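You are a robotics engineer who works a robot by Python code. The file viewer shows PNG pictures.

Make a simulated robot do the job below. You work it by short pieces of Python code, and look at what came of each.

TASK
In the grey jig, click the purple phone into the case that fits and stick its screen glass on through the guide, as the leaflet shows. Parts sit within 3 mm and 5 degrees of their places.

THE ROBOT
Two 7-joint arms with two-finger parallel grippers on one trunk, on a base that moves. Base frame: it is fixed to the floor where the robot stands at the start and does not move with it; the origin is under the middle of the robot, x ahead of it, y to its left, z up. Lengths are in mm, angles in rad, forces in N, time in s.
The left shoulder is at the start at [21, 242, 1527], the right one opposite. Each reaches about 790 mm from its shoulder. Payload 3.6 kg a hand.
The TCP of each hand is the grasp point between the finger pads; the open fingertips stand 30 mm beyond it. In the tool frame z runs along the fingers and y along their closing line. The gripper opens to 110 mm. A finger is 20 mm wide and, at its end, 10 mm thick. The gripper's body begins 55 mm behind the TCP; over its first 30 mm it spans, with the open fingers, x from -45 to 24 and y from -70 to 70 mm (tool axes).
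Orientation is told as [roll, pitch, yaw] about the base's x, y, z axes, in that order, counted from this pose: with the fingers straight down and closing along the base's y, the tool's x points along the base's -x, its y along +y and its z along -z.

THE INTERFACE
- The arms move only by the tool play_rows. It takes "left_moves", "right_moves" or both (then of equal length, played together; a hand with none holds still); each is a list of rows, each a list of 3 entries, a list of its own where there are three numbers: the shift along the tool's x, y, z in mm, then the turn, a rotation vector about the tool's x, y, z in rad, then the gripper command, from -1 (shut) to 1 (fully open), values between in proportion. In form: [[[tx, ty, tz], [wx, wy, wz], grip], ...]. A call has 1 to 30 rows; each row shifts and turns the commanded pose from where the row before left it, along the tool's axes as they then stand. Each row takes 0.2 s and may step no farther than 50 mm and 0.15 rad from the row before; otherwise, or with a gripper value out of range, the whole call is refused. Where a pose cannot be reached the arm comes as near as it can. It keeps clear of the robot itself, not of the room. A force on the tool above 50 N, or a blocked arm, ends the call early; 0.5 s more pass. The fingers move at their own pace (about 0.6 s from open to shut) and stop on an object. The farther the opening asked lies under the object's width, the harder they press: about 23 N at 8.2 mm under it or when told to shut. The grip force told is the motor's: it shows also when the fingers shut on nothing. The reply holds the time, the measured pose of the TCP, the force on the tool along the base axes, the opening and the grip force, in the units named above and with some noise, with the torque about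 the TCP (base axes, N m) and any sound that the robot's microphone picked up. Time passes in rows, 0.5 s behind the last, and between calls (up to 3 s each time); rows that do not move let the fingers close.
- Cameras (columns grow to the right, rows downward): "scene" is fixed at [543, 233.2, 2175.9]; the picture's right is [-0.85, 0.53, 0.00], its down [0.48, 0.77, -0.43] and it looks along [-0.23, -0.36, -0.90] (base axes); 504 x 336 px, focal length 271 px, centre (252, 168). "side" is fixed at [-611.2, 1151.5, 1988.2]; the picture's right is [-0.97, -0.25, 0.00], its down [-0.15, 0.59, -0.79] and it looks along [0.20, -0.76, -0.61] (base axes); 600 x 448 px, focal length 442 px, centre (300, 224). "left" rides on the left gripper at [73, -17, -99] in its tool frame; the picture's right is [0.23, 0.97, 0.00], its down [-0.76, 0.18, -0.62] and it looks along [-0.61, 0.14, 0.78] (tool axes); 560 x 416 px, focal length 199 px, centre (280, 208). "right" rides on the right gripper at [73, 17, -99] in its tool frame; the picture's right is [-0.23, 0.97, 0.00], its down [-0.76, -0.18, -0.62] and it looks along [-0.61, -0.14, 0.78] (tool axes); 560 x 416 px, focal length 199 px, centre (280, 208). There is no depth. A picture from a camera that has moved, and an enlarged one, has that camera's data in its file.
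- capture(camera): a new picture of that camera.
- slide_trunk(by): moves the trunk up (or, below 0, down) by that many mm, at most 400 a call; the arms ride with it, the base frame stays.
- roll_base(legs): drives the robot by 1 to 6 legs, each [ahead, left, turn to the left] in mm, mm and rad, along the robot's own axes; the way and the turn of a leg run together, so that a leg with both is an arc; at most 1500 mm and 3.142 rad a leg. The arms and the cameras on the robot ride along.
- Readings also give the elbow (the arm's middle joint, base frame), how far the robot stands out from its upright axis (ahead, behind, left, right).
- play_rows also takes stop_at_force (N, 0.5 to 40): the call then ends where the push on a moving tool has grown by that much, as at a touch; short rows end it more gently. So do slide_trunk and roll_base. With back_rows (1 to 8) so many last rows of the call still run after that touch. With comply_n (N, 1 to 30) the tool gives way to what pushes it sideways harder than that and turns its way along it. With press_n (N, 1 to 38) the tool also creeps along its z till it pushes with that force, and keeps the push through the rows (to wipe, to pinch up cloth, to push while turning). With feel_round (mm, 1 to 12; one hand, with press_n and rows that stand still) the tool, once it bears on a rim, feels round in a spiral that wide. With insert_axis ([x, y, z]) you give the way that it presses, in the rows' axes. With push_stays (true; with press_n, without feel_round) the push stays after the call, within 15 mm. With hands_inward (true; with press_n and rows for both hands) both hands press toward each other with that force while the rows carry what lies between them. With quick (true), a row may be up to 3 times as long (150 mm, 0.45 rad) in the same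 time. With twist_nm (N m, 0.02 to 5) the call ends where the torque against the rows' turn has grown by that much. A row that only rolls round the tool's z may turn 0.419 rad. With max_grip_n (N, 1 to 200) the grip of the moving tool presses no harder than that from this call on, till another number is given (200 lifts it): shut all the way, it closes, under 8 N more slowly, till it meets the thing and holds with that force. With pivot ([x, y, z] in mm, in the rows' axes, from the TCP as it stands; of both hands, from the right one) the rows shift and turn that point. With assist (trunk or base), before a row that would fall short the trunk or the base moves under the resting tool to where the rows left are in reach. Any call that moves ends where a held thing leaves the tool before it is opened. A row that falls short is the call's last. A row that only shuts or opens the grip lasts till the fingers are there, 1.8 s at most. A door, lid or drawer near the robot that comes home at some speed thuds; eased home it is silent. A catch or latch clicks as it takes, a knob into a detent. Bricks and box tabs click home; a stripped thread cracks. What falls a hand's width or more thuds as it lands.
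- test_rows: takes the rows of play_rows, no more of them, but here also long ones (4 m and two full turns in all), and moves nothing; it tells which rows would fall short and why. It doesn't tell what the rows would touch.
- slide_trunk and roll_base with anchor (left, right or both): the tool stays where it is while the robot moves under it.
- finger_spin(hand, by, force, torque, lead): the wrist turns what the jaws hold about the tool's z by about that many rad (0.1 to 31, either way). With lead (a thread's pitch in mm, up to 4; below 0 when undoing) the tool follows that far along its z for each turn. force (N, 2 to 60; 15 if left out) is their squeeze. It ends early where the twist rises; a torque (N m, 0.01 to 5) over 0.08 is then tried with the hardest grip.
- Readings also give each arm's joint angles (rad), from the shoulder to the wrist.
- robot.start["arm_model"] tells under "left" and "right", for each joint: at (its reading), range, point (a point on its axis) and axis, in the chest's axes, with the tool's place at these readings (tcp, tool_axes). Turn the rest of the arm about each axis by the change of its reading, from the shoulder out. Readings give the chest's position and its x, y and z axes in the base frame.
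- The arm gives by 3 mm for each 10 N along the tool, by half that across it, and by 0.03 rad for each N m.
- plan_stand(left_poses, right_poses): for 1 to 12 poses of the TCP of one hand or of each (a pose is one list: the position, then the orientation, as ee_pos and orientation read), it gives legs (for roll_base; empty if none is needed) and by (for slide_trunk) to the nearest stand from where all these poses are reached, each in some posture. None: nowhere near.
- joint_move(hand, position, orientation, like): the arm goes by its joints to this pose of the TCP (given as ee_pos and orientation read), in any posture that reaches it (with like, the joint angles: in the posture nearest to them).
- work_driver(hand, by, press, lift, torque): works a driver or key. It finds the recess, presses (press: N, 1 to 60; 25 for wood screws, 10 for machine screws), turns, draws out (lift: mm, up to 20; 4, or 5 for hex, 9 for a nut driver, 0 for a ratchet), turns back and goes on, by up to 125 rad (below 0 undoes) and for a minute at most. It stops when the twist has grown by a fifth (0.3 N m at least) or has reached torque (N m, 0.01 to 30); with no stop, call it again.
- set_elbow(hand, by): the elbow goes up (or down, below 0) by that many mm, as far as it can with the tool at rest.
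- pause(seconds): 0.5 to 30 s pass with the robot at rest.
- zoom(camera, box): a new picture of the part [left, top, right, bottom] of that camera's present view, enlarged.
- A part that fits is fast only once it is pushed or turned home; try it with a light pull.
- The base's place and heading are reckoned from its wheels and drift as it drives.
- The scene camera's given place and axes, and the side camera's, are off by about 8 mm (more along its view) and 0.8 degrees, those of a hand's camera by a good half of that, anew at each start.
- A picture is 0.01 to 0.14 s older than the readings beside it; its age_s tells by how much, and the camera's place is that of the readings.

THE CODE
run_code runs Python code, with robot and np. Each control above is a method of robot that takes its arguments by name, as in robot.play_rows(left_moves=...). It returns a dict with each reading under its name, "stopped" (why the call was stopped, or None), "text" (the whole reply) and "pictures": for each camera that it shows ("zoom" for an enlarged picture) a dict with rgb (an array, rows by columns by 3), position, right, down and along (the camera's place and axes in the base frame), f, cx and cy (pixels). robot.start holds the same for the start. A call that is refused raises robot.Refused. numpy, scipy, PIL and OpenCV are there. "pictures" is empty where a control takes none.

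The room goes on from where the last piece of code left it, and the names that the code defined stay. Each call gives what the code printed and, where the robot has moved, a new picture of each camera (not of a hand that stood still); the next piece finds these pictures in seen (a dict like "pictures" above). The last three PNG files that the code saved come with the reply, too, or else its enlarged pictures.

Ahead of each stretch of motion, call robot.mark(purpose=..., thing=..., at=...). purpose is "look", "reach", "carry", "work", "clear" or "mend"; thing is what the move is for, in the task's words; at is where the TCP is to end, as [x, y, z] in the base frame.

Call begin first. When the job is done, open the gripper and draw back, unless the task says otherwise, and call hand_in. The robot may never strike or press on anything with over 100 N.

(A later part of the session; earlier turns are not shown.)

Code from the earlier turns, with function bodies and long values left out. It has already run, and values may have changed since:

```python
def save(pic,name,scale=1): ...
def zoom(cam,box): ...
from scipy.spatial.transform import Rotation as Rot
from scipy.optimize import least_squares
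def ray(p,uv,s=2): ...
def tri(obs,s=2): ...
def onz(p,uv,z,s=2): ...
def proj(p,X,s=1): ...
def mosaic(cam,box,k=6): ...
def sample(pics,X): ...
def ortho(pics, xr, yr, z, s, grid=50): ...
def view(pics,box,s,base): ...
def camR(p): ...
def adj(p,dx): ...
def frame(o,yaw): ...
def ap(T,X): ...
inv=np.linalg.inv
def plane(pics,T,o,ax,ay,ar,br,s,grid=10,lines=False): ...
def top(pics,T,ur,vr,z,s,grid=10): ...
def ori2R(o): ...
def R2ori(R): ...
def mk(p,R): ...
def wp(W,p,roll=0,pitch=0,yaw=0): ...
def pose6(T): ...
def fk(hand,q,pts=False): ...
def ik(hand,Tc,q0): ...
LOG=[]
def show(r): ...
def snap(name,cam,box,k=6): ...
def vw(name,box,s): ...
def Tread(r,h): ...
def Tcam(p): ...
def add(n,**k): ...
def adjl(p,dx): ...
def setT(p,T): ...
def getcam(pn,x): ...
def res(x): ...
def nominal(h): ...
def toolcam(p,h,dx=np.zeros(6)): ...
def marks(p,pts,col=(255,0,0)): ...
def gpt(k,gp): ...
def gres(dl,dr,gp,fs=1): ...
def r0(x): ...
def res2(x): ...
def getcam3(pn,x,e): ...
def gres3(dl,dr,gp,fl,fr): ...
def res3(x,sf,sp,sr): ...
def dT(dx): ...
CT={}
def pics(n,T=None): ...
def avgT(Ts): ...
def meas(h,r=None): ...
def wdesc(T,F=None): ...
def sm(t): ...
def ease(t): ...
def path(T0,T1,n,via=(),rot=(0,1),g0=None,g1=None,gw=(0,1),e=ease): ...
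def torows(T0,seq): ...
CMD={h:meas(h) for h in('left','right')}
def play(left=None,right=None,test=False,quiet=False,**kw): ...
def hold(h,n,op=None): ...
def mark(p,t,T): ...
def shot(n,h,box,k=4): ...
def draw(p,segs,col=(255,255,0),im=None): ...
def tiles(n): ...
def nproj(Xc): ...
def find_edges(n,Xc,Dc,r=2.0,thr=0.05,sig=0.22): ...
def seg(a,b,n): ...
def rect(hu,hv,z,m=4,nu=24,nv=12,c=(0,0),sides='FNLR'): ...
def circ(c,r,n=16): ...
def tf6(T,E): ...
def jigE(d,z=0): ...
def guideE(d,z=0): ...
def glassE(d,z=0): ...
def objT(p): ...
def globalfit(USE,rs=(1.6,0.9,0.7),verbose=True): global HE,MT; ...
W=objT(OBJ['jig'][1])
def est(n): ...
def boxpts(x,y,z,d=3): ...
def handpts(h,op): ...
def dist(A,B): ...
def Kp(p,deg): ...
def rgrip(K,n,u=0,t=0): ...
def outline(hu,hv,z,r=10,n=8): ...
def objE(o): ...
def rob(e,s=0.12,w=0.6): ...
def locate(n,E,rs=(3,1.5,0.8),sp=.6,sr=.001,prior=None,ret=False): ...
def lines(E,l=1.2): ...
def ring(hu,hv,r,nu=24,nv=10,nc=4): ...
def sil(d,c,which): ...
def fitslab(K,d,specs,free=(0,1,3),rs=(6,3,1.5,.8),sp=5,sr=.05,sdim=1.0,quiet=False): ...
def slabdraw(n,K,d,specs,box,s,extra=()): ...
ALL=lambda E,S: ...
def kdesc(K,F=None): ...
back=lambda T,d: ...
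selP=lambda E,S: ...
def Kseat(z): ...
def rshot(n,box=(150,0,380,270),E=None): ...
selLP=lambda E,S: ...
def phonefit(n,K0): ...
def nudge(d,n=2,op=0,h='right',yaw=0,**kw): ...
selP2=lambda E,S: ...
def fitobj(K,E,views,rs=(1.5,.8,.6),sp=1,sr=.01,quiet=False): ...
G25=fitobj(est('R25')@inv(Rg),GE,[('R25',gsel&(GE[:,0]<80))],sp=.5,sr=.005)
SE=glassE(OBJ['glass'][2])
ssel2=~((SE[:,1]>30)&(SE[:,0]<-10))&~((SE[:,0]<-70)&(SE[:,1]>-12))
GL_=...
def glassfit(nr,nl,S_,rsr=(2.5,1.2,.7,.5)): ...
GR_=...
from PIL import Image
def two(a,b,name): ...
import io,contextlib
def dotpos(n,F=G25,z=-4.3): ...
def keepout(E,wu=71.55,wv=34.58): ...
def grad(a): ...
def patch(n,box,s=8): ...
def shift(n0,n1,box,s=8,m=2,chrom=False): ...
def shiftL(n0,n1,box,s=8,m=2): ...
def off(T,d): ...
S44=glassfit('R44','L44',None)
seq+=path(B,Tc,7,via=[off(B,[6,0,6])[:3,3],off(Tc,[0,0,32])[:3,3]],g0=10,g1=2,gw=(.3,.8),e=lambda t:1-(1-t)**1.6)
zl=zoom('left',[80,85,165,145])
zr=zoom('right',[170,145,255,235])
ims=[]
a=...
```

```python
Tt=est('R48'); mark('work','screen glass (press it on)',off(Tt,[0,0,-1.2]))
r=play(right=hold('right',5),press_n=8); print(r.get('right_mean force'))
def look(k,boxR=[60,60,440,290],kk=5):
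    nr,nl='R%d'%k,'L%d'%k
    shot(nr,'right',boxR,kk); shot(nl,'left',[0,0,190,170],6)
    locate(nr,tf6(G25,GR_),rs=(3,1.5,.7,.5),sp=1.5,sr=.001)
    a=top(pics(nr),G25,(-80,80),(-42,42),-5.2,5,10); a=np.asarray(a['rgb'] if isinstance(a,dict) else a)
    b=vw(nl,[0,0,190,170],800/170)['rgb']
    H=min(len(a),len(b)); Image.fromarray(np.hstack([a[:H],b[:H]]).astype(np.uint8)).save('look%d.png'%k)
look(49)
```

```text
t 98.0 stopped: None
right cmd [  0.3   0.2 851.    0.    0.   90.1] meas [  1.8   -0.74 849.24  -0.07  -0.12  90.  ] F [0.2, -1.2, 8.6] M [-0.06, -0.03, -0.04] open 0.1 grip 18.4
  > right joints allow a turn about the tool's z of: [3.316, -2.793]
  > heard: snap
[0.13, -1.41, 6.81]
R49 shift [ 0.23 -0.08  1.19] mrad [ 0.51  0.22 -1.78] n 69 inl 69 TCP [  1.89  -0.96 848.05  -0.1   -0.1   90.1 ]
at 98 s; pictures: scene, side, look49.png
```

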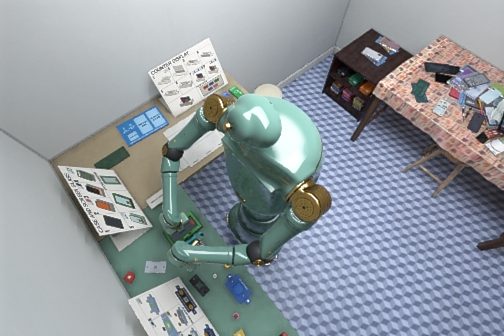

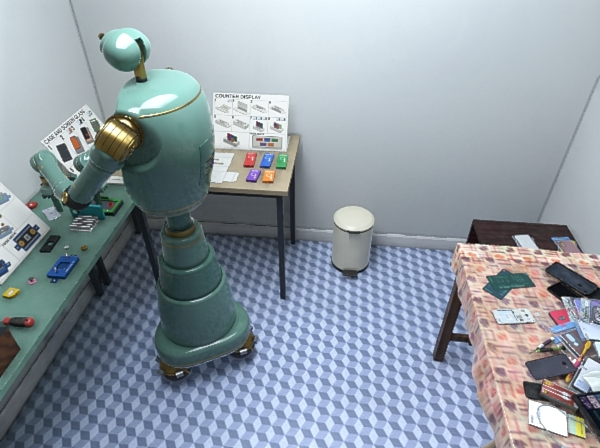

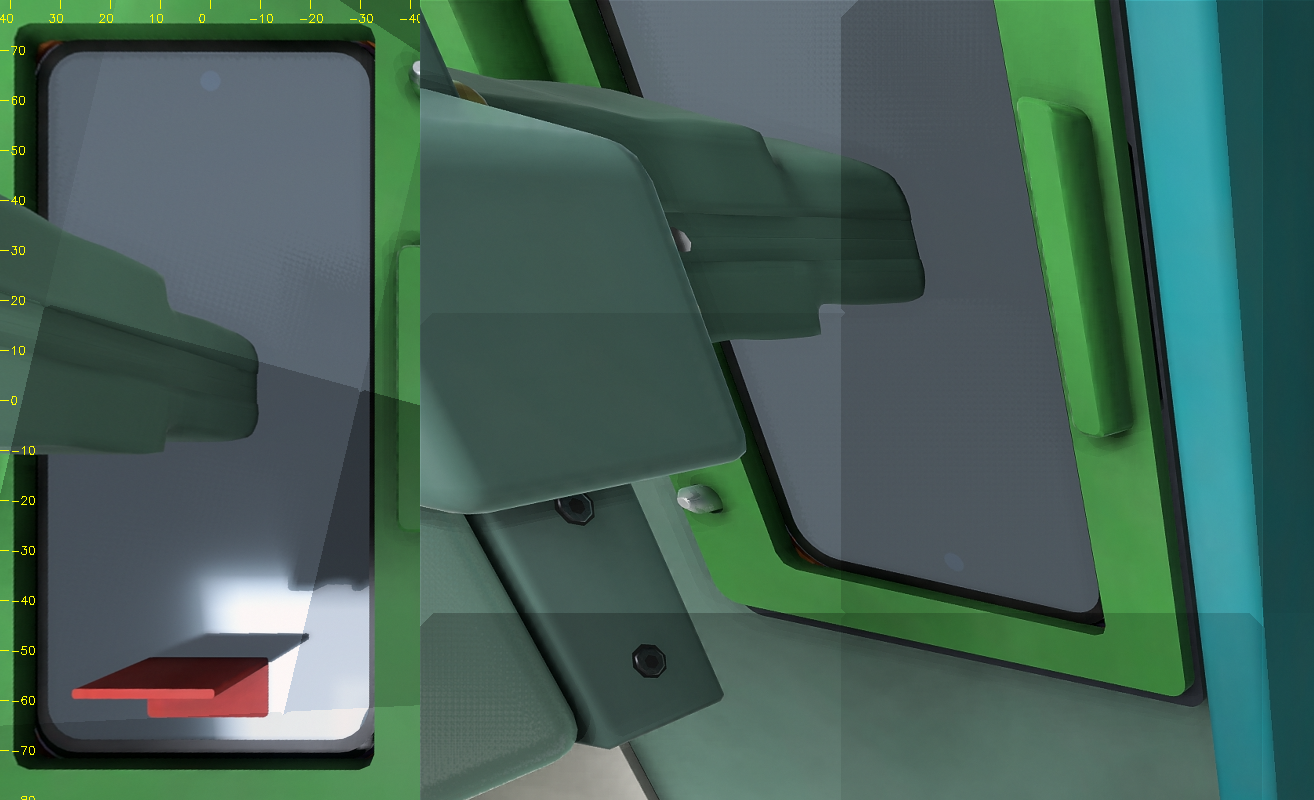

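```python
CMD['right'][2,3]-=4.4
T0=CMD['right'].copy()
Tg=mk(ap(W,np.array([[-53.3,0.9,856.0]]))[0],T0[:3,:3])
mark('reach','red tab of the screen glass (to check it with a light pull)',Tg)
seq=path(T0,Tg,11,via=[off(T0,[0,0,34])[:3,3],off(T0,[-18,0,42])[:3,3],off(Tg,[0,0,38])[:3,3],off(Tg,[0,0,24])[:3,3]],g0=2,g1=14,gw=(.15,.5))
for T,g in seq: print(wdesc(T)[:3],round(g,1))
```

```text
[ -0.1    0.2  854.03] 2.0
[ -2.25   0.21 863.65] 3.1
[ -7.42   0.25 872.99] 6.2
[-15.94   0.34 880.3 ] 9.3
[-26.64   0.47 884.56] 12.4
[-37.29   0.63 885.25] 14.0
[-45.66   0.76 882.34] 14.0
[-50.67   0.85 876.43] 14.0
[-52.77   0.89 868.85] 14.0
[-53.27   0.9  861.41] 14.0
[-53.3   0.9 856. ] 14.0
at 98 s; pictures: none, as the robot has not moved
```

```python
r=play(right=seq)
look(50,[60,60,350,260],6)
a=vw('R50',[220,120,330,230],8)['rgb']; Image.fromarray(a.astype(np.uint8)).save('r50.png')
S50=fitobj(G25@mk([0.5,0,-5.2],np.eye(3)),SE,[('R50',ssel2)],rs=(.7,.5),sp=.5,sr=.002); print('glass in guide',kdesc(S50,G25),'TCP in glass',wdesc(est('R50'),S50))
```

```text
t 100.7 stopped: None
right cmd [-53.3   0.9 856.    0.    0.   90.1] meas [-53.44  -0.72 854.55   0.17   0.22  89.98] F [0.0, -0.5, 0.6] M [0.0, -0.01, -0.01] open 14.1 grip 0.0
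  > right joints allow a turn about the tool's z of: [3.142, -2.967]
R50 shift [ 0.02 -0.75  0.67] mrad [ 0.47  0.58 -2.23] n 66 inl 66 TCP [-52.69  -0.74 853.88   0.15   0.26  90.11]
shift [0.09 0.17 0.39] [ 0.02 -0.01 -0.04] sd [0.13 0.16 0.18] [0.11 0.1  0.1 ] [(22, 22)]
glass in guide [ 0.59  0.17 -4.81  0.02 -0.01 -0.04] TCP in glass [-53.47  -1.01  37.9    0.15   0.31  89.94]
at 101 s; pictures: scene, right, side, look50.png, r50.png
```

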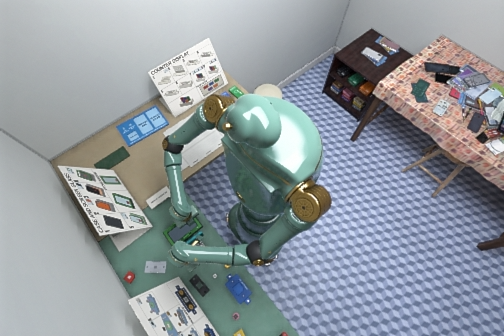

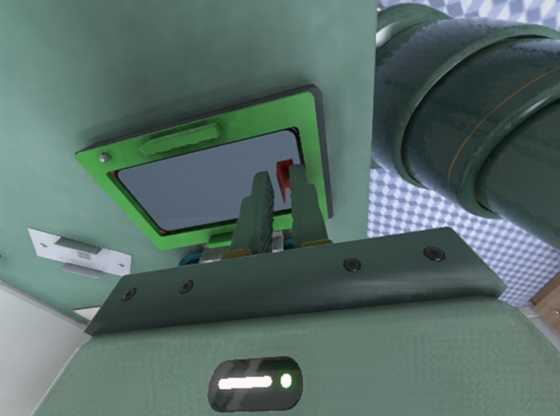

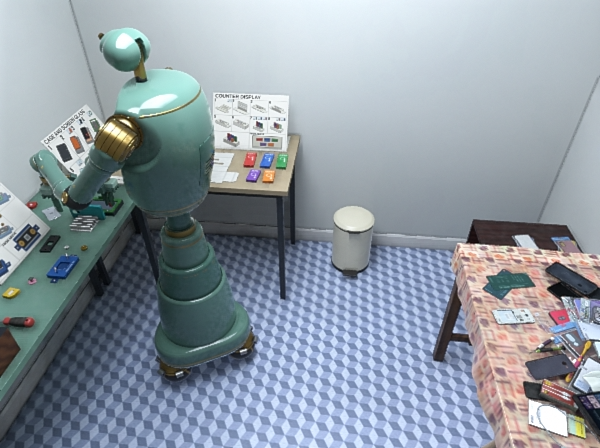

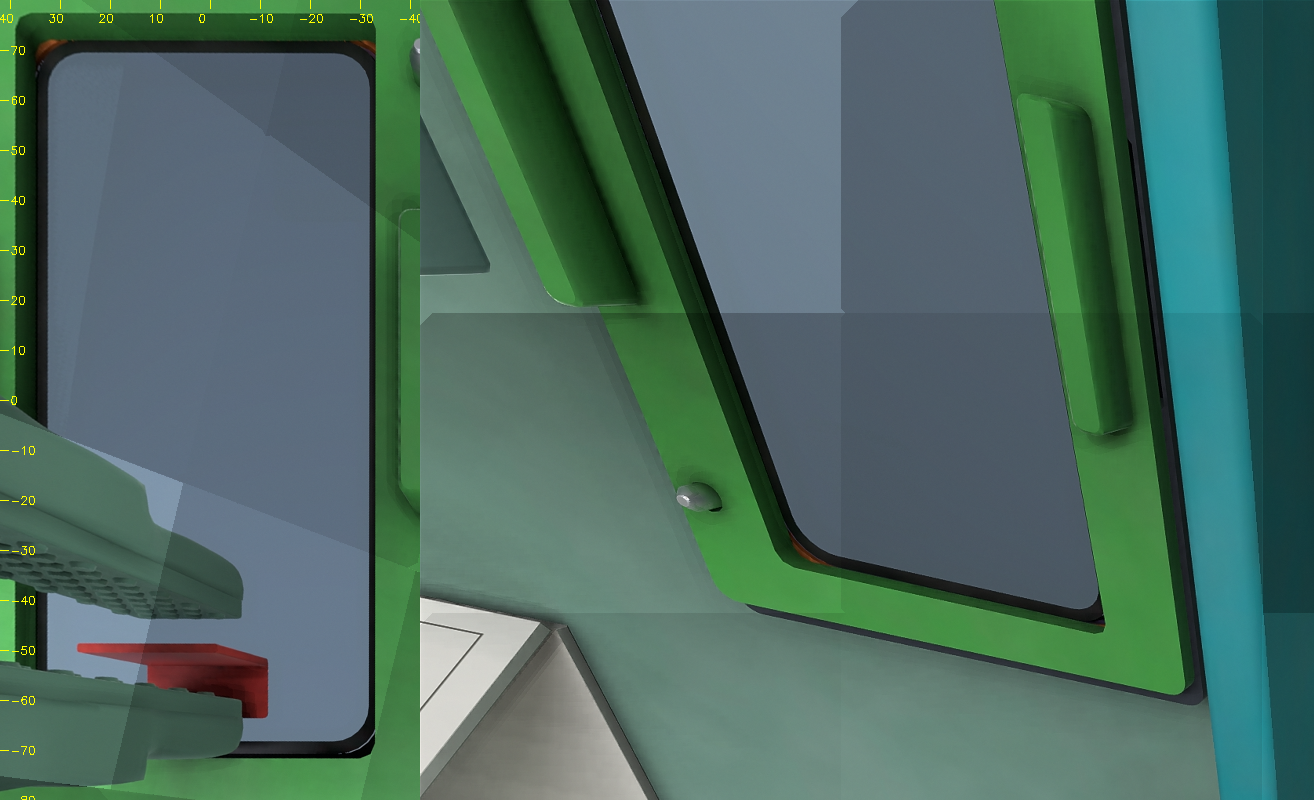

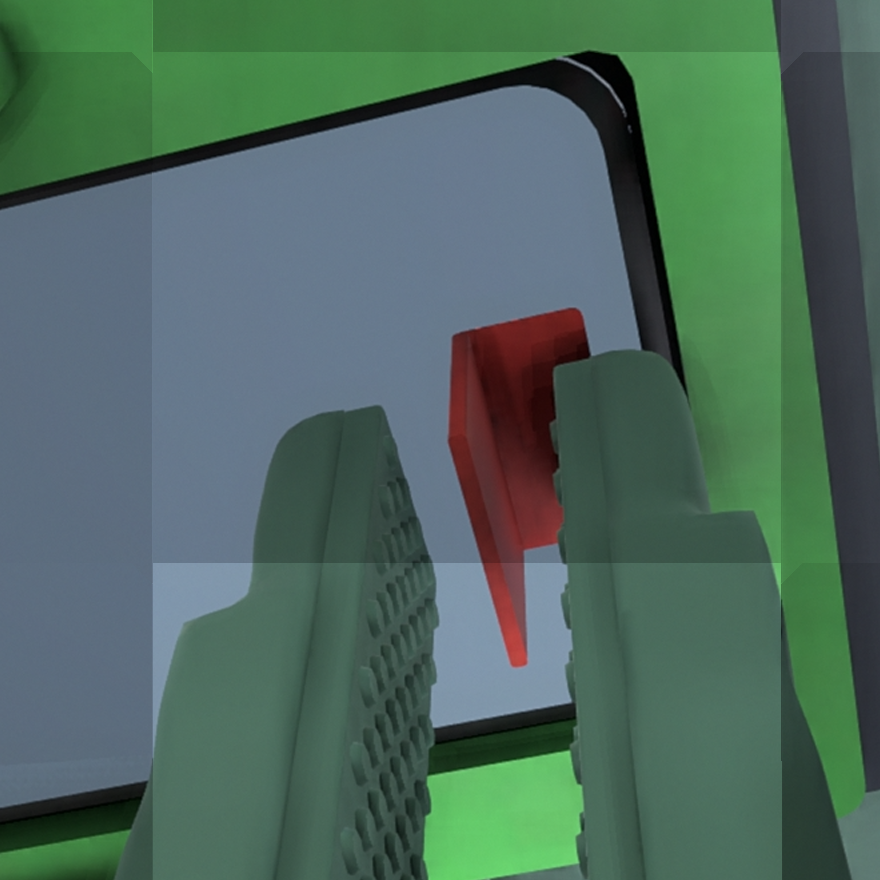

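```python
for k in (48,50):
    nl='L%d'%k; CT[nl]=CT['L24'].copy(); locate(nl,tf6(G25,keepout(GL_)),rs=(1.2,.7,.5),sp=.7,sr=.0007)
T0=CMD['right'].copy()
T1=off(T0,[.2,0,0]); T1[:3,:3]=W[:3,:3]@Rot.from_euler('y',-.2,degrees=True).as_matrix()@W[:3,:3].T@T0[:3,:3]
Tt=est('R50'); mark('work','screen glass (light pull by its tab)',off(Tt,[.4,0,3]))
r=play(right=[(T1,9),(T1,0),(T1,0),(T1,0)]); print(r.get('right_mean force'))
if 'heard' not in r['text']:
    T0=CMD['right'].copy()
    seq=[(off(T0,[0,0,z]),0) for z in (.8,1.8,2.8,3.6,3.6,3.6,3.6,3.6)]
    r=play(right=seq,stop_at_force=6); print(r.get('right_mean force'))
look(51,[60,60,350,260],6)
a=vw('R50',[60,60,350,260],4)['rgb']; b=vw('R51',[60,60,350,260],4)['rgb']
Image.fromarray(np.vstack([a,b]).astype(np.uint8)).save('r5051.png')
```

```text
L48 shift [0.58 0.27 0.41] mrad [-0.02  0.07  0.01] n 36 inl 29 TCP [ 39.01 177.32 953.6   -0.4    0.38   0.02]
L50 shift [ 0.73 -0.01  0.2 ] mrad [ 0.06  0.14 -0.06] n 31 inl 23 TCP [ 38.86 177.05 953.81  -0.41   0.38   0.02]
t 101.5 stopped: None
right cmd [-53.1   0.9 856.   -0.2   0.   90.1] meas [-52.86  -0.56 855.09  -0.08  -0.04  90.01] F [-1.0, 0.5, 1.8] M [-0.02, 0.04, 0.03] open 0.7 grip 23.0
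  > right joints allow a turn about the tool's z of: [3.142, -2.967]
[-0.64, 0.1, 1.16]
t 103.3 stopped: None
right cmd [-53.1   0.9 859.6  -0.2   0.   90.1] meas [-53.6   -0.51 858.85  -0.09  -0.1   90.04] F [-0.4, -1.2, -0.6] M [-0.02, 0.04, 0.01] open 0.7 grip 22.6
  > right joints allow a turn about the tool's z of: [3.142, -2.967]
[-0.08, -0.29, 0.14]
R51 shift [ 0.43 -1.48  1.09] mrad [-0.11 -0.55 -1.37] n 69 inl 66 TCP [-52.12  -0.94 857.77  -0.08  -0.13  90.12]
at 103 s; pictures: scene, right, side, look51.png, r5051.png
```

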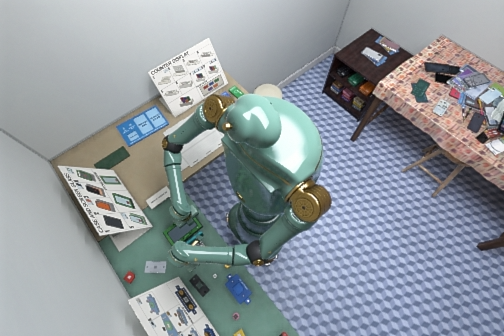

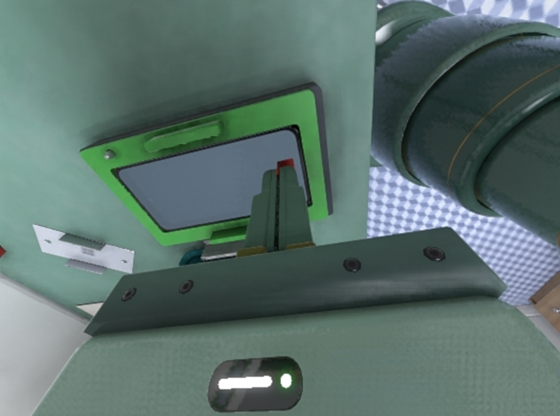

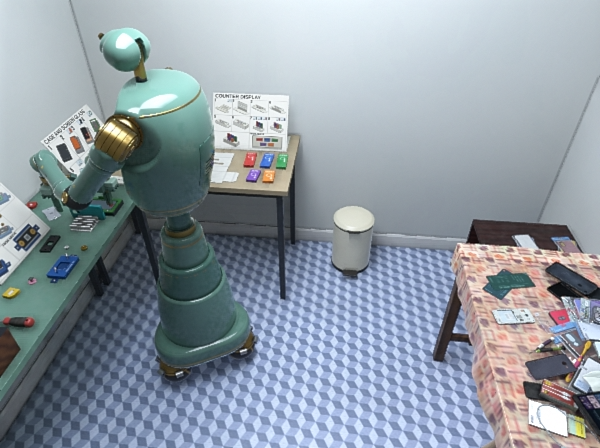

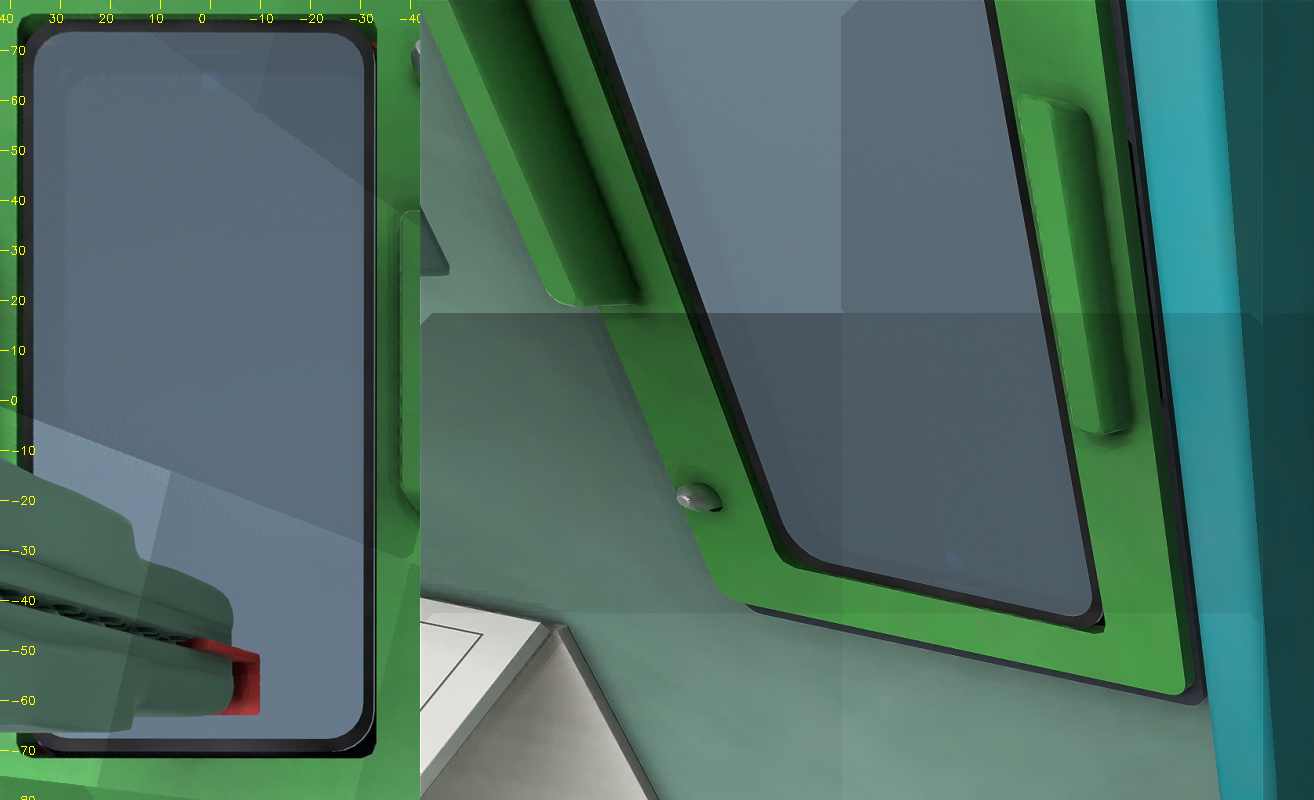

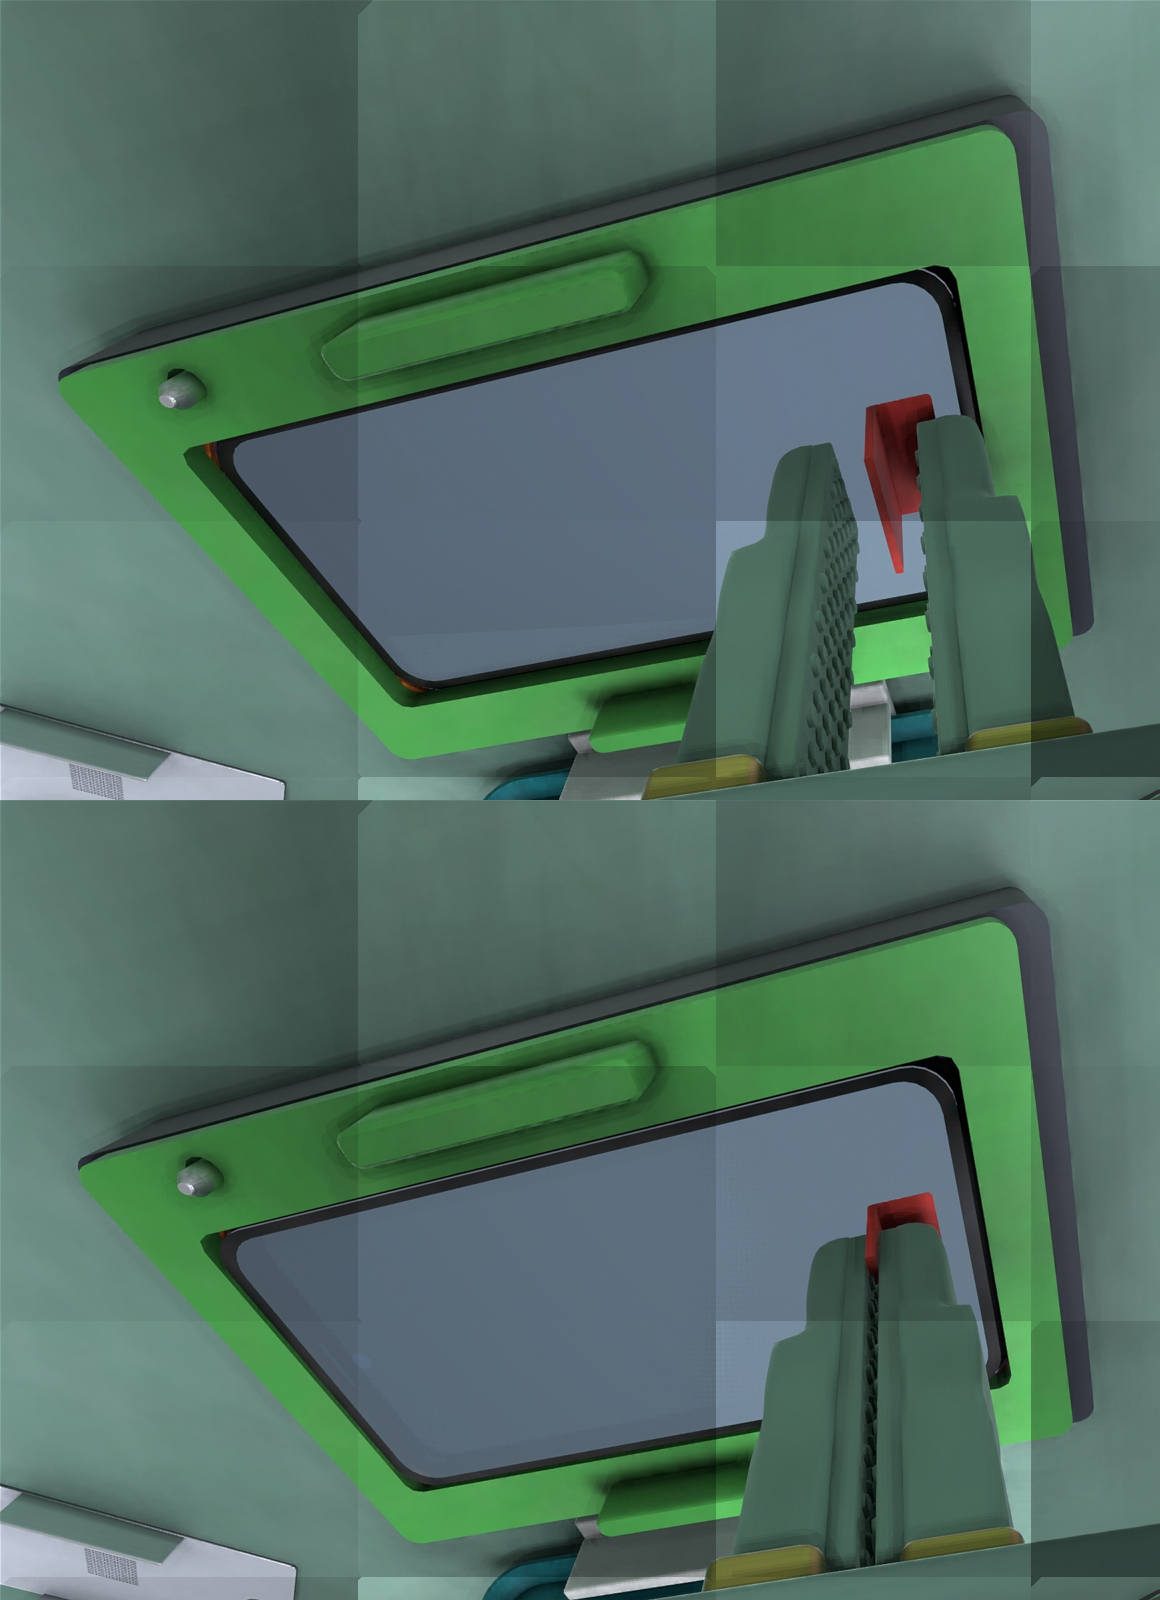

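```python
def locL(k,init):
    nl='L%d'%k; CT[nl]=CT[init].copy(); locate(nl,tf6(G25,keepout(GL_)),rs=(.6,.5,.4),sp=.7,sr=.0005)
def fit2(k,init,z=-5.1,selR=None):
    nr,nl='R%d'%k,'L%d'%k
    locate(nr,tf6(G25,GR_),rs=(.7,.5),sp=1.5,sr=.001); locL(k,init)
    S=fitobj(G25@mk([0.3,0 if k>39 else 1.,z],np.eye(3)),SE,[(nr,ssel2 if selR is None else selR),(nl,SE[:,0]>-30)],rs=(1.,.7,.5),sp=1.5,sr=.02); print('   ',k,'glass in guide',kdesc(S,G25))
    return S
print(SE[:,:3].max(0),SE[:,:3].min(0))
for k,i in ((47,'L47'),(48,'L47'),(49,'L47'),(50,'L47'),(37,'L37'),(34,'L34'),(42,'L42')):
    fit2(k,i)
```

```text
[70.85 33.88  0.  ] [-70.85 -33.88   0.  ]
R47 shift [ 0.   -0.01 -0.03] mrad [-0.23  0.47 -0.18] n 69 inl 69 TCP [-52.33  -0.2  854.38   0.1   -0.01  90.15]
L47 shift [ 0.03 -0.    0.01] mrad [ 0.03  0.09 -0.23] n 34 inl 34 TCP [ 38.73 176.1  954.03  -0.41   0.4    0.05]
shift [ 0.51  0.87 -0.58] [-0.42 -0.61 -0.22] sd [0.11 0.05 0.11] [0.16 0.12 0.06] [(43, 43), (15, 15)]
    47 glass in guide [ 0.81  0.87 -5.68 -0.42 -0.61 -0.21]
R48 shift [0.   0.02 0.01] mrad [ 0.14 -0.37 -0.64] n 69 inl 69 TCP [  1.24  -1.12 849.27   0.11  -0.24  90.13]
L48 shift [ 0.02 -0.11  0.1 ] mrad [ 0.01  0.09 -0.23] n 37 inl 35 TCP [ 38.72 175.99 953.94  -0.41   0.4    0.07]
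shift [0.59 0.56 0.4 ] [-1.19  0.5   0.14] sd [0.28 0.07 0.24] [0.3  0.55 0.18] [(36, 31), (10, 7)]
    48 glass in guide [ 0.89  0.56 -4.7  -1.19  0.5   0.13]
R49 shift [-0.  0. -0.] mrad [ 0.01  0.19 -0.38] n 69 inl 69 TCP [  1.89  -0.96 848.06  -0.1   -0.09  90.12]
L49 shift [ 0.26 -0.16  0.33] mrad [-0.01  0.11 -0.22] n 35 inl 35 TCP [ 38.47 175.94 953.71  -0.41   0.4    0.07]
shift [ 0.12 -1.02  0.81] [ 0.65 -0.22  0.18] sd [0.1  0.06 0.13] [0.17 0.18 0.12] [(23, 22), (21, 20)]
    49 glass in guide [ 0.42 -1.02 -4.29  0.65 -0.22  0.18]
R50 shift [0.02 0.   0.03] mrad [ 0.13  0.51 -0.61] n 66 inl 66 TCP [-52.69  -0.76 853.85   0.14   0.29  90.14]
L50 shift [ 0.07 -0.03  0.02] mrad [ 0.03  0.09 -0.22] n 34 inl 34 TCP [ 38.66 176.07 954.01  -0.42   0.4    0.07]
shift [ 0.45  0.93 -0.69] [-0.25 -0.66 -0.23] sd [0.1  0.05 0.11] [0.15 0.13 0.06] [(42, 42), (19, 18)]
    50 glass in guide [ 0.75  0.93 -5.79 -0.25 -0.66 -0.23]
R37 shift [0.02 0.   0.01] mrad [ 0.01 -0.21 -0.16] n 66 inl 65 TCP [-51.99   0.6  872.66  -0.04  -0.05  90.19]
L37 shift [ 0.   -0.01  0.04] mrad [ 0.02  0.09 -0.23] n 44 inl 44 TCP [ 39.61 177.09 953.28  -0.39   0.39   0.07]
shift [ 0.49 -0.31 -0.08] [ 0.61 -0.18  0.01] sd [0.09 0.03 0.1 ] [0.12 0.14 0.05] [(43, 43), (22, 21)]
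    37 glass in guide [ 0.79  0.69 -5.18  0.61 -0.18  0.  ]
R34 shift [ 0.01 -0.01 -0.01] mrad [-0.13  0.05 -0.06] n 69 inl 69 TCP [-52.85   1.38 853.02   0.02   0.27  90.26]
L34 shift [ 0.01 -0.    0.03] mrad [ 0.03  0.08 -0.21] n 44 inl 44 TCP [ 39.54 177.15 953.28  -0.39   0.39   0.07]
shift [ 0.71 -0.02 -0.41] [ 0.99 -0.06 -0.02] sd [0.11 0.03 0.08] [0.11 0.11 0.05] [(40, 34), (23, 23)]
    34 glass in guide [ 1.01  0.98 -5.51  0.99 -0.06 -0.02]
R42 shift [ 0.01 -0.01 -0.01] mrad [-0.1   0.04 -0.19] n 69 inl 69 TCP [-52.09  -0.37 853.87   0.03  -0.05  90.22]
L42 shift [ 0.06  0.06 -0.05] mrad [ 0.04  0.09 -0.23] n 43 inl 43 TCP [ 39.12 177.89 953.45  -0.4    0.39   0.05]
shift [ 0.48  0.31 -0.08] [-0.3  -0.44 -0.22] sd [0.1  0.23 0.13] [0.32 0.17 0.18] [(24, 23), (20, 17)]
    42 glass in guide [ 0.78  0.31 -5.18 -0.3  -0.44 -0.22]
at 103 s; pictures: none, as the robot has not moved
```

```python
def visR(E,n,K):
    # drop points hidden by the fingers: keep those whose two sides are not green
    return np.ones(len(E),bool)
def inner(hu,hv): return rect(hu,hv,0,m=9,nu=30,nv=14)
def edgesI(n,K,E,r_):
    Ec=tf6(inv(CT[n])@K,E); idx,m,nn=find_edges(n,Ec[:,:3],Ec[:,3:],r_,thr=.25)
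    # colour test: 1.5 mm inside must be bluish, 0.8 mm outside must be dark
    P=E[idx,:3]; nrm=np.where(np.abs(E[idx,3:4])>.5,np.c_[0*P[:,0],np.sign(P[:,1]),0*P[:,0]],np.c_[np.sign(P[:,0]),0*P[:,0],0*P[:,0]])
    ci=sample(pics(n),ap(K,P-1.8*nrm)[None])[0].astype(float); co=sample(pics(n),ap(K,P+.8*nrm)[None])[0].astype(float)
    ok=(ci[:,2]>ci[:,1])&(co[:,1]<co[:,2]+10)&(co.sum(1)<.8*ci.sum(1))
    return idx[ok],m[ok],nn[ok]
def fitI(k,K0,d,free=False,cams='RL'):
    x=np.zeros(8)
    for r_ in (1.0,.6,.4):
        M=[]
        for c in cams:
            n='%s%d'%(c,k); M.append((n,)+edgesI(n,K0@dT(x[:6]),inner(*(d+x[6:])),r_))
        def er(x):
            E=inner(*(d+x[6:])); return [((nproj(ap(inv(CT[n])@K0@dT(x[:6]),E[idx,:3]))-m)*nn).sum(1)*199.2 for n,idx,m,nn in M]
        s=least_squares(lambda x:np.r_[rob(np.concatenate(er(x)),.08),x[:3]/2,x[3:6]/.03,x[6:]/(1 if free else 1e-3)],x,x_scale='jac'); x=s.x
    sd=np.sqrt(np.diag(inv(s.jac.T@s.jac)))
    K=K0@dT(x[:6]); print(k,'glass in guide',kdesc(K,G25),'dims',d+x[6:],'sd',sd[2].round(2),np.degrees(sd[3:5]),[(len(e),int((np.abs(e)<.15).sum())) for e in er(x)])
    return K,d+x[6:]
locL(44,'L47'); locL(43,'L47'); locL(51,'L47')
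K,dI=fitI(44,S44,np.array([68.7,32.0]),True)
K,dI2=fitI(47,G25@mk([.4,-.2,-4.5],np.eye(3)),dI,True)
K,dI3=fitI(50,G25@mk([.5,.1,-4.9],np.eye(3)),dI,True)
dI=(dI+dI2+dI3)/3
KI={}
for k,p in ((44,[.5,.6,3.4]),(43,[.1,-.6,-2.8]),(47,[.4,-.2,-4.5]),(48,[.5,0,-4.9]),(49,[.5,0,-4.9]),(50,[.5,0,-4.9]),(34,[0,.8,-5]),(35,[0,.8,-5]),(36,[0,.8,-5]),(37,[0,.8,-5]),(38,[0,.8,-5]),(41,[.5,0,-5]),(42,[.5,0,-5])):
    if k in (36,):
        with contextlib.redirect_stdout(io.StringIO()): locate('R36',tf6(G25,GR_),rs=(2.5,1.2,.7,.5),sp=1.5,sr=.001); CT['L36']=CT['L35'].copy(); locate('L36',tf6(G25,keepout(GL_)),rs=(1.2,.6,.4),sp=1,sr=.0007)
    KI[k],_=fitI(k,G25@mk(p,np.eye(3)),dI)
```

```text
L44 shift [-0.08  0.01 -0.03] mrad [ 0.03  0.08 -0.23] n 34 inl 34 TCP [ 38.81 176.12 954.07  -0.42   0.4    0.07]
L43 shift [-0.08  0.02 -0.03] mrad [ 0.03  0.08 -0.23] n 34 inl 34 TCP [ 38.81 176.12 954.07  -0.42   0.4    0.07]
L51 shift [ 0.03 -0.17  0.2 ] mrad [-0.    0.1  -0.24] n 35 inl 35 TCP [ 38.7  175.93 953.83  -0.41   0.4    0.07]
44 glass in guide [ 0.35  0.49  3.79 -0.18  0.09 -0.05] dims [68.38 32.01] sd 0.08 [0.12 0.07] [(74, 74), (20, 20)]
47 glass in guide [ 0.26 -0.3  -4.2  -0.1   0.1  -0.05] dims [68.38 31.97] sd 0.24 [0.17 0.18] [(74, 74), (14, 14)]
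50 glass in guide [ 0.15 -0.16 -4.37  0.04 -0.02 -0.06] dims [68.41 31.98] sd 0.18 [0.16 0.13] [(70, 70), (14, 14)]
44 glass in guide [ 0.36  0.5   3.75 -0.11  0.07 -0.04] dims [68.39 31.99] sd 0.06 [0.07 0.06] [(74, 74), (20, 20)]
43 glass in guide [-0.01 -0.76 -2.5  -0.13  0.11 -0.03] dims [68.39 31.99] sd 0.15 [0.09 0.12] [(74, 74), (14, 14)]
47 glass in guide [ 0.27 -0.28 -4.22 -0.13  0.1  -0.05] dims [68.39 31.99] sd 0.15 [0.09 0.12] [(74, 74), (14, 14)]
48 glass in guide [ 0.59 -0.19 -4.88  0.07  0.01 -0.  ] dims [68.39 31.99] sd 0.06 [0.11 0.13] [(42, 42), (14, 0)]
49 glass in guide [ 0.67 -0.19 -4.5   0.05 -0.14 -0.12] dims [68.39 31.99] sd 0.04 [0.07 0.09] [(59, 59), (14, 14)]
50 glass in guide [ 0.15 -0.15 -4.4   0.04 -0.06 -0.08] dims [68.39 31.99] sd 0.12 [0.09 0.09] [(70, 70), (14, 14)]
34 glass in guide [-0.16  0.47 -4.53 -0.01 -0.16  0.02] dims [68.39 31.99] sd 0.04 [0.05 0.05] [(74, 74), (34, 34)]
35 glass in guide [ 0.18  0.57 -4.61  0.09 -0.34 -0.05] dims [68.39 31.99] sd 0.04 [0.05 0.05] [(75, 75), (34, 34)]
36 glass in guide [ 0.06  0.87 -5.12  0.02 -0.12 -0.09] dims [68.39 31.99] sd 0.05 [0.07 0.1 ] [(68, 68), (0, 0)]
37 glass in guide [ 0.15  0.47 -4.67  0.25 -0.17 -0.01] dims [68.39 31.99] sd 0.04 [0.06 0.06] [(71, 60), (34, 34)]
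38 glass in guide [ 0.57  0.5  -4.48  0.02 -0.12 -0.07] dims [68.39 31.99] sd 0.04 [0.05 0.05] [(74, 74), (34, 34)]
41 glass in guide [ 0.62 -0.25 -4.88 -0.09 -0.47 -0.15] dims [68.39 31.99] sd 0.04 [0.05 0.05] [(65, 65), (34, 34)]
42 glass in guide [ 0.63 -0.3  -4.73  0.01 -0.27 -0.03] dims [68.39 31.99] sd 0.04 [0.07 0.05] [(53, 53), (34, 34)]
at 103 s; pictures: none, as the robot has not moved
```

```python
K51,_=fitI(51,G25@mk([.6,0,-.6],np.eye(3)),dI); Rs2=inv(K51)@est('R51'); print('TCP in glass',wdesc(est('R51'),K51))
T0=CMD['right'].copy(); Tt=est('R51'); g=kdesc(K51,G25)
mark('mend','screen glass (lift clear, lay again)',off(Tt,[-g[0]+.2,-g[1]-.1,2.3]))
dx,dy=-.5,-.65
seq=[(off(T0,d),0) for d in ([0,0,3],[dx/2,dy/2,8],[dx,dy,12],[dx,dy,13],[dx,dy,10],[dx,dy,6.5],[dx,dy,4.3],[dx,dy,3.2],[dx,dy,2.7])]
r=play(right=seq)
def hover(k,z):
    nr,nl='R%d'%k,'L%d'%k
    shot(nr,'right',[60,60,350,260],6); shot(nl,'left',[0,0,190,170],6)
    locate(nr,tf6(G25,GR_),rs=(3,1.5,.7,.5),sp=1.5,sr=.001); locate(nr,tf6(G25,GR_),rs=(.7,.5),sp=1.5,sr=.001); locL(k,'L51')
    K,_=fitI(k,est(nr)@inv(Rs2),dI); print('dot',dotpos(nr,z=-5.25)[0])
    a=vw(nr,[60,60,350,260],4)['rgb']; Image.fromarray(a.astype(np.uint8)).save('r%d.png'%k)
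    return K
K52=hover(52,2)
```

```text
51 glass in guide [ 0.6  -0.09 -0.88  0.08 -0.07 -0.08] dims [68.39 31.99] sd 0.15 [0.09 0.12] [(74, 74), (14, 14)]
TCP in glass [-52.87  -0.95  37.92  -0.02  -0.01  90.  ]
t 105.2 stopped: None
right cmd [-53.6    0.25 862.3   -0.2    0.    90.1 ] meas [-53.36  -1.17 861.24  -0.1   -0.08  90.02] F [0.2, 0.5, 0.0] M [0.02, 0.03, -0.01] open 0.7 grip 23.1
  > right joints allow a turn about the tool's z of: [3.142, -2.967]
R52 shift [ 0.72 -0.57  0.16] mrad [ 0.27 -0.3  -1.89] n 69 inl 58 TCP [-52.78  -1.89 861.08  -0.11  -0.1   90.13]
R52 shift [ 0.04  0.01 -0.01] mrad [-0.05 -0.37 -0.61] n 69 inl 58 TCP [-52.79  -1.93 861.1   -0.11  -0.12  90.17]
L52 shift [-0.09 -0.1   0.17] mrad [-0.01  0.08 -0.23] n 35 inl 35 TCP [ 38.79 175.84 953.67  -0.41   0.41   0.08]
52 glass in guide [-0.04 -0.95  2.25  0.14 -0.22 -0.07] dims [68.39 31.99] sd 0.04 [0.07 0.04] [(74, 74), (38, 38)]
dot [63.85 -0.35 -5.25]
at 105 s; pictures: scene, right, side, r52.png
```

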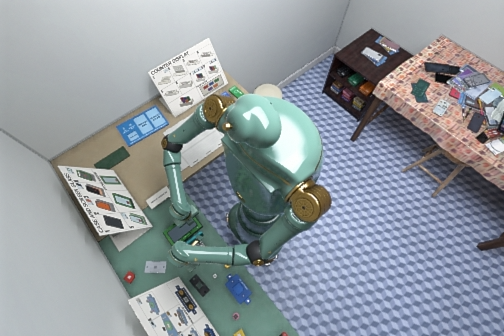

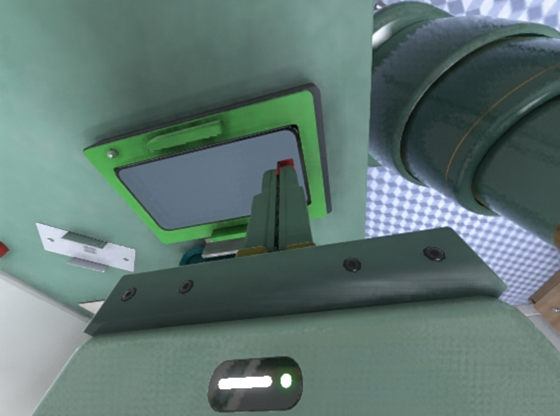

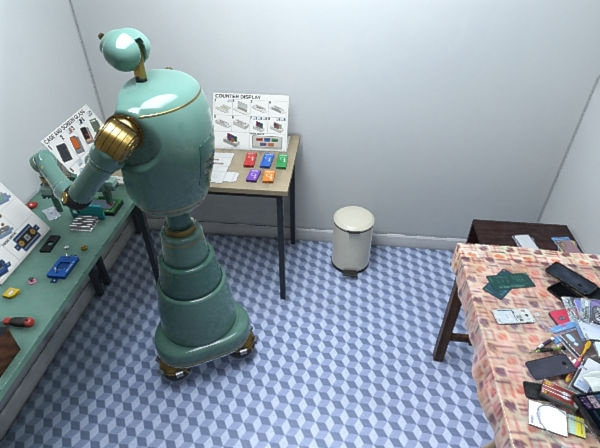

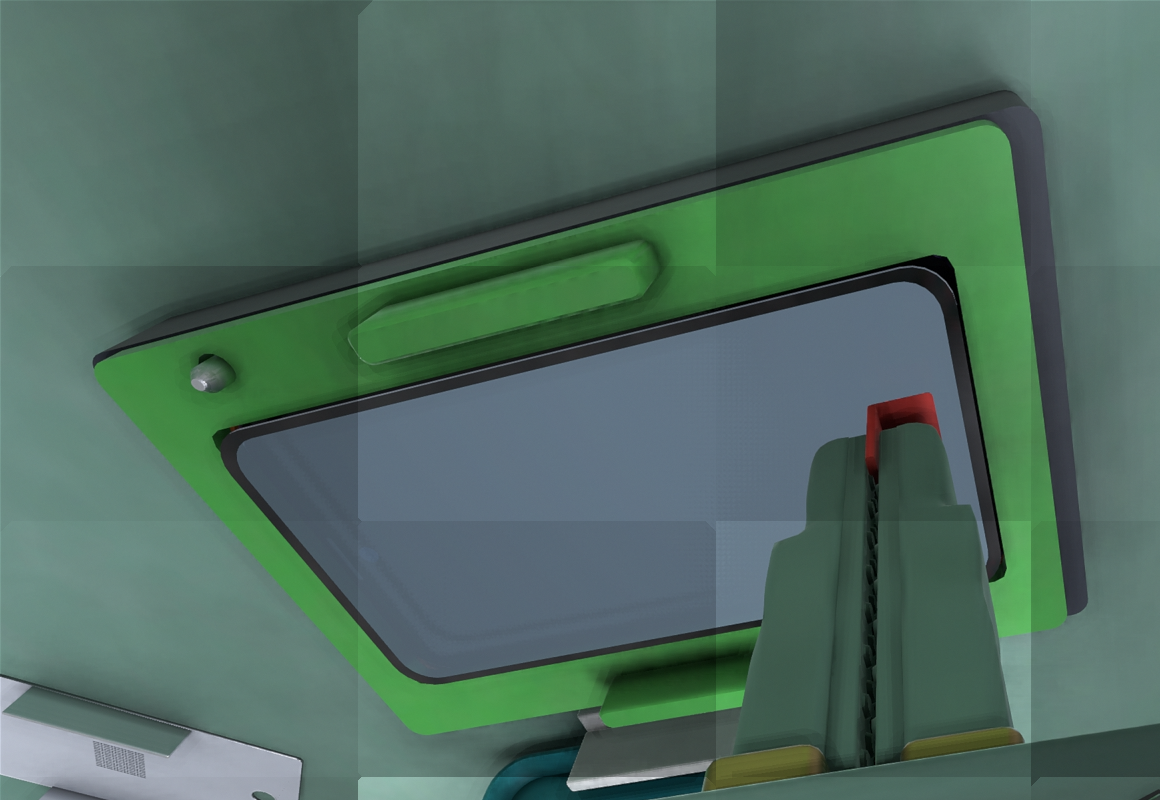

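```python
T0=CMD['right'].copy(); Tt=est('R52')
mark('mend','screen glass (lay again)',off(Tt,[.2,.7,-6.5]))
seq=[(off(T0,d),0) for d in ([0,.35,-.6],[0,.35,-1.6],[0,.35,-2.8],[0,.35,-4.0],[0,.35,-5.2],[0,.35,-6.0],[0,.35,-6.4],[0,.35,-6.4],[0,.35,-6.4])]
r=play(right=seq,stop_at_force=3); print(r.get('right_mean force'))
K53=hover(53,-4.3)
```

```text
t 107.2 stopped: None
right cmd [-53.6   0.6 855.9  -0.2   0.   90.1] meas [-53.31  -1.06 854.81  -0.08  -0.12  90.02] F [-0.4, -0.1, 0.6] M [0.03, 0.03, 0.03] open 0.7 grip 23.4
  > right joints allow a turn about the tool's z of: [3.142, -2.967]
[0.38, 0.0, 0.15]
R53 shift [-0.44 -0.82  0.06] mrad [ 0.51  0.2  -1.95] n 69 inl 69 TCP [-52.49  -0.62 854.76  -0.11  -0.11  90.13]
R53 shift [0.02 0.   0.  ] mrad [-0.06  0.06 -0.4 ] n 69 inl 69 TCP [-52.49  -0.64 854.75  -0.11  -0.11  90.16]
L53 shift [-0.    0.02  0.01] mrad [ 0.02  0.08 -0.2 ] n 34 inl 34 TCP [ 38.71 175.95 953.83  -0.41   0.41   0.08]
53 glass in guide [ 0.25  0.24 -3.91  0.12 -0.12 -0.05] dims [68.39 31.99] sd 0.15 [0.09 0.12] [(74, 74), (14, 14)]
dot [63.9   0.1  -5.25]
at 107 s; pictures: scene, right, side, r53.png
```

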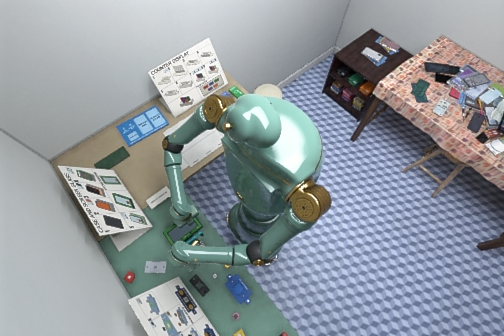

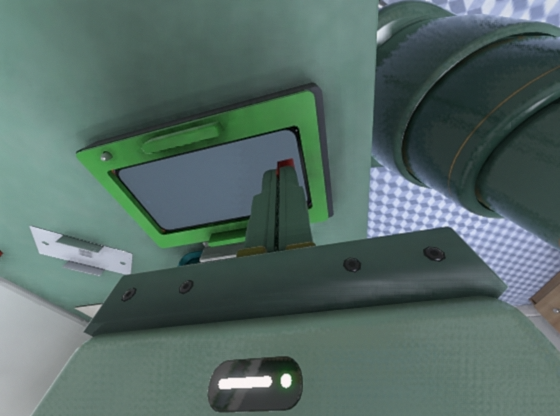

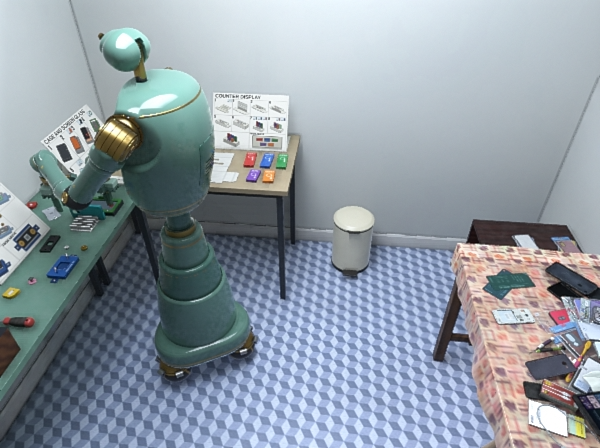

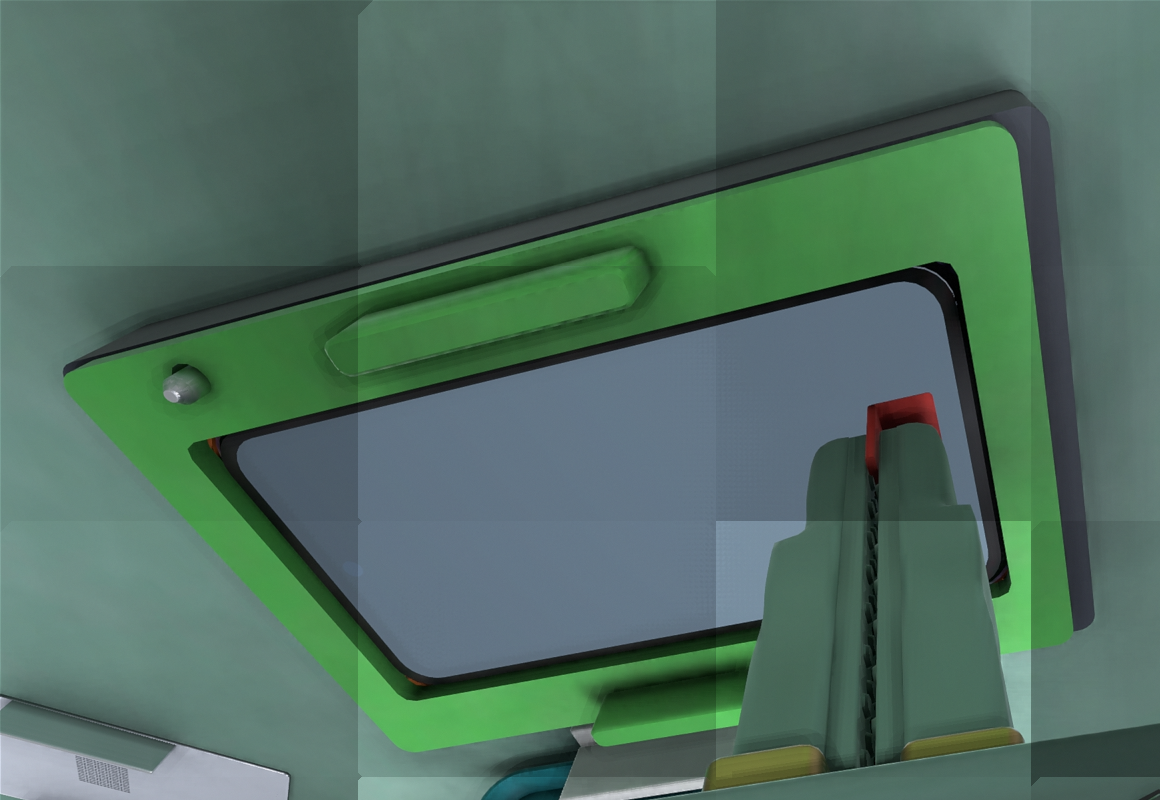

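```python
T0=CMD['right'].copy()
Rc=W[:3,:3]@Rot.from_euler('y',.3,degrees=True).as_matrix()@W[:3,:3].T@T0[:3,:3]
Tc=mk(ap(W,np.array([[-0.3,1.2,851.0]]))[0],Rc)
mark('mend','screen glass (its middle, to press it on)',Tc)
A=off(T0,[0,-.1,-.6])
seq=[(A,0),(A,10),(A,10),(off(A,[0,0,5]),10),(off(A,[0,0,15]),10),(off(A,[1,0,23]),10)]
B=seq[-1][0]
seq+=path(B,Tc,7,via=[off(B,[6,0,6])[:3,3],off(Tc,[0,0,32])[:3,3]],g0=10,g1=4,gw=(.3,.8),e=lambda t:1-(1-t)**1.6)
r=play(right=seq)
look(54)
```

```text
t 110.3 stopped: None
right cmd [ -0.3   1.2 851.    0.1  -0.   90.1] meas [ -1.54   0.28 850.55   0.28  -0.12  89.96] F [0.6, 0.1, 0.1] M [0.01, -0.01, 0.0] open 4.5 grip 0.2
  > right joints allow a turn about the tool's z of: [3.316, -2.793]
R54 shift [ 0.35 -1.13  1.78] mrad [ 0.38 -0.36 -1.73] n 69 inl 69 TCP [ -0.41  -0.06 848.76   0.26  -0.14  90.06]
at 110 s; pictures: scene, right, side, look54.png
```

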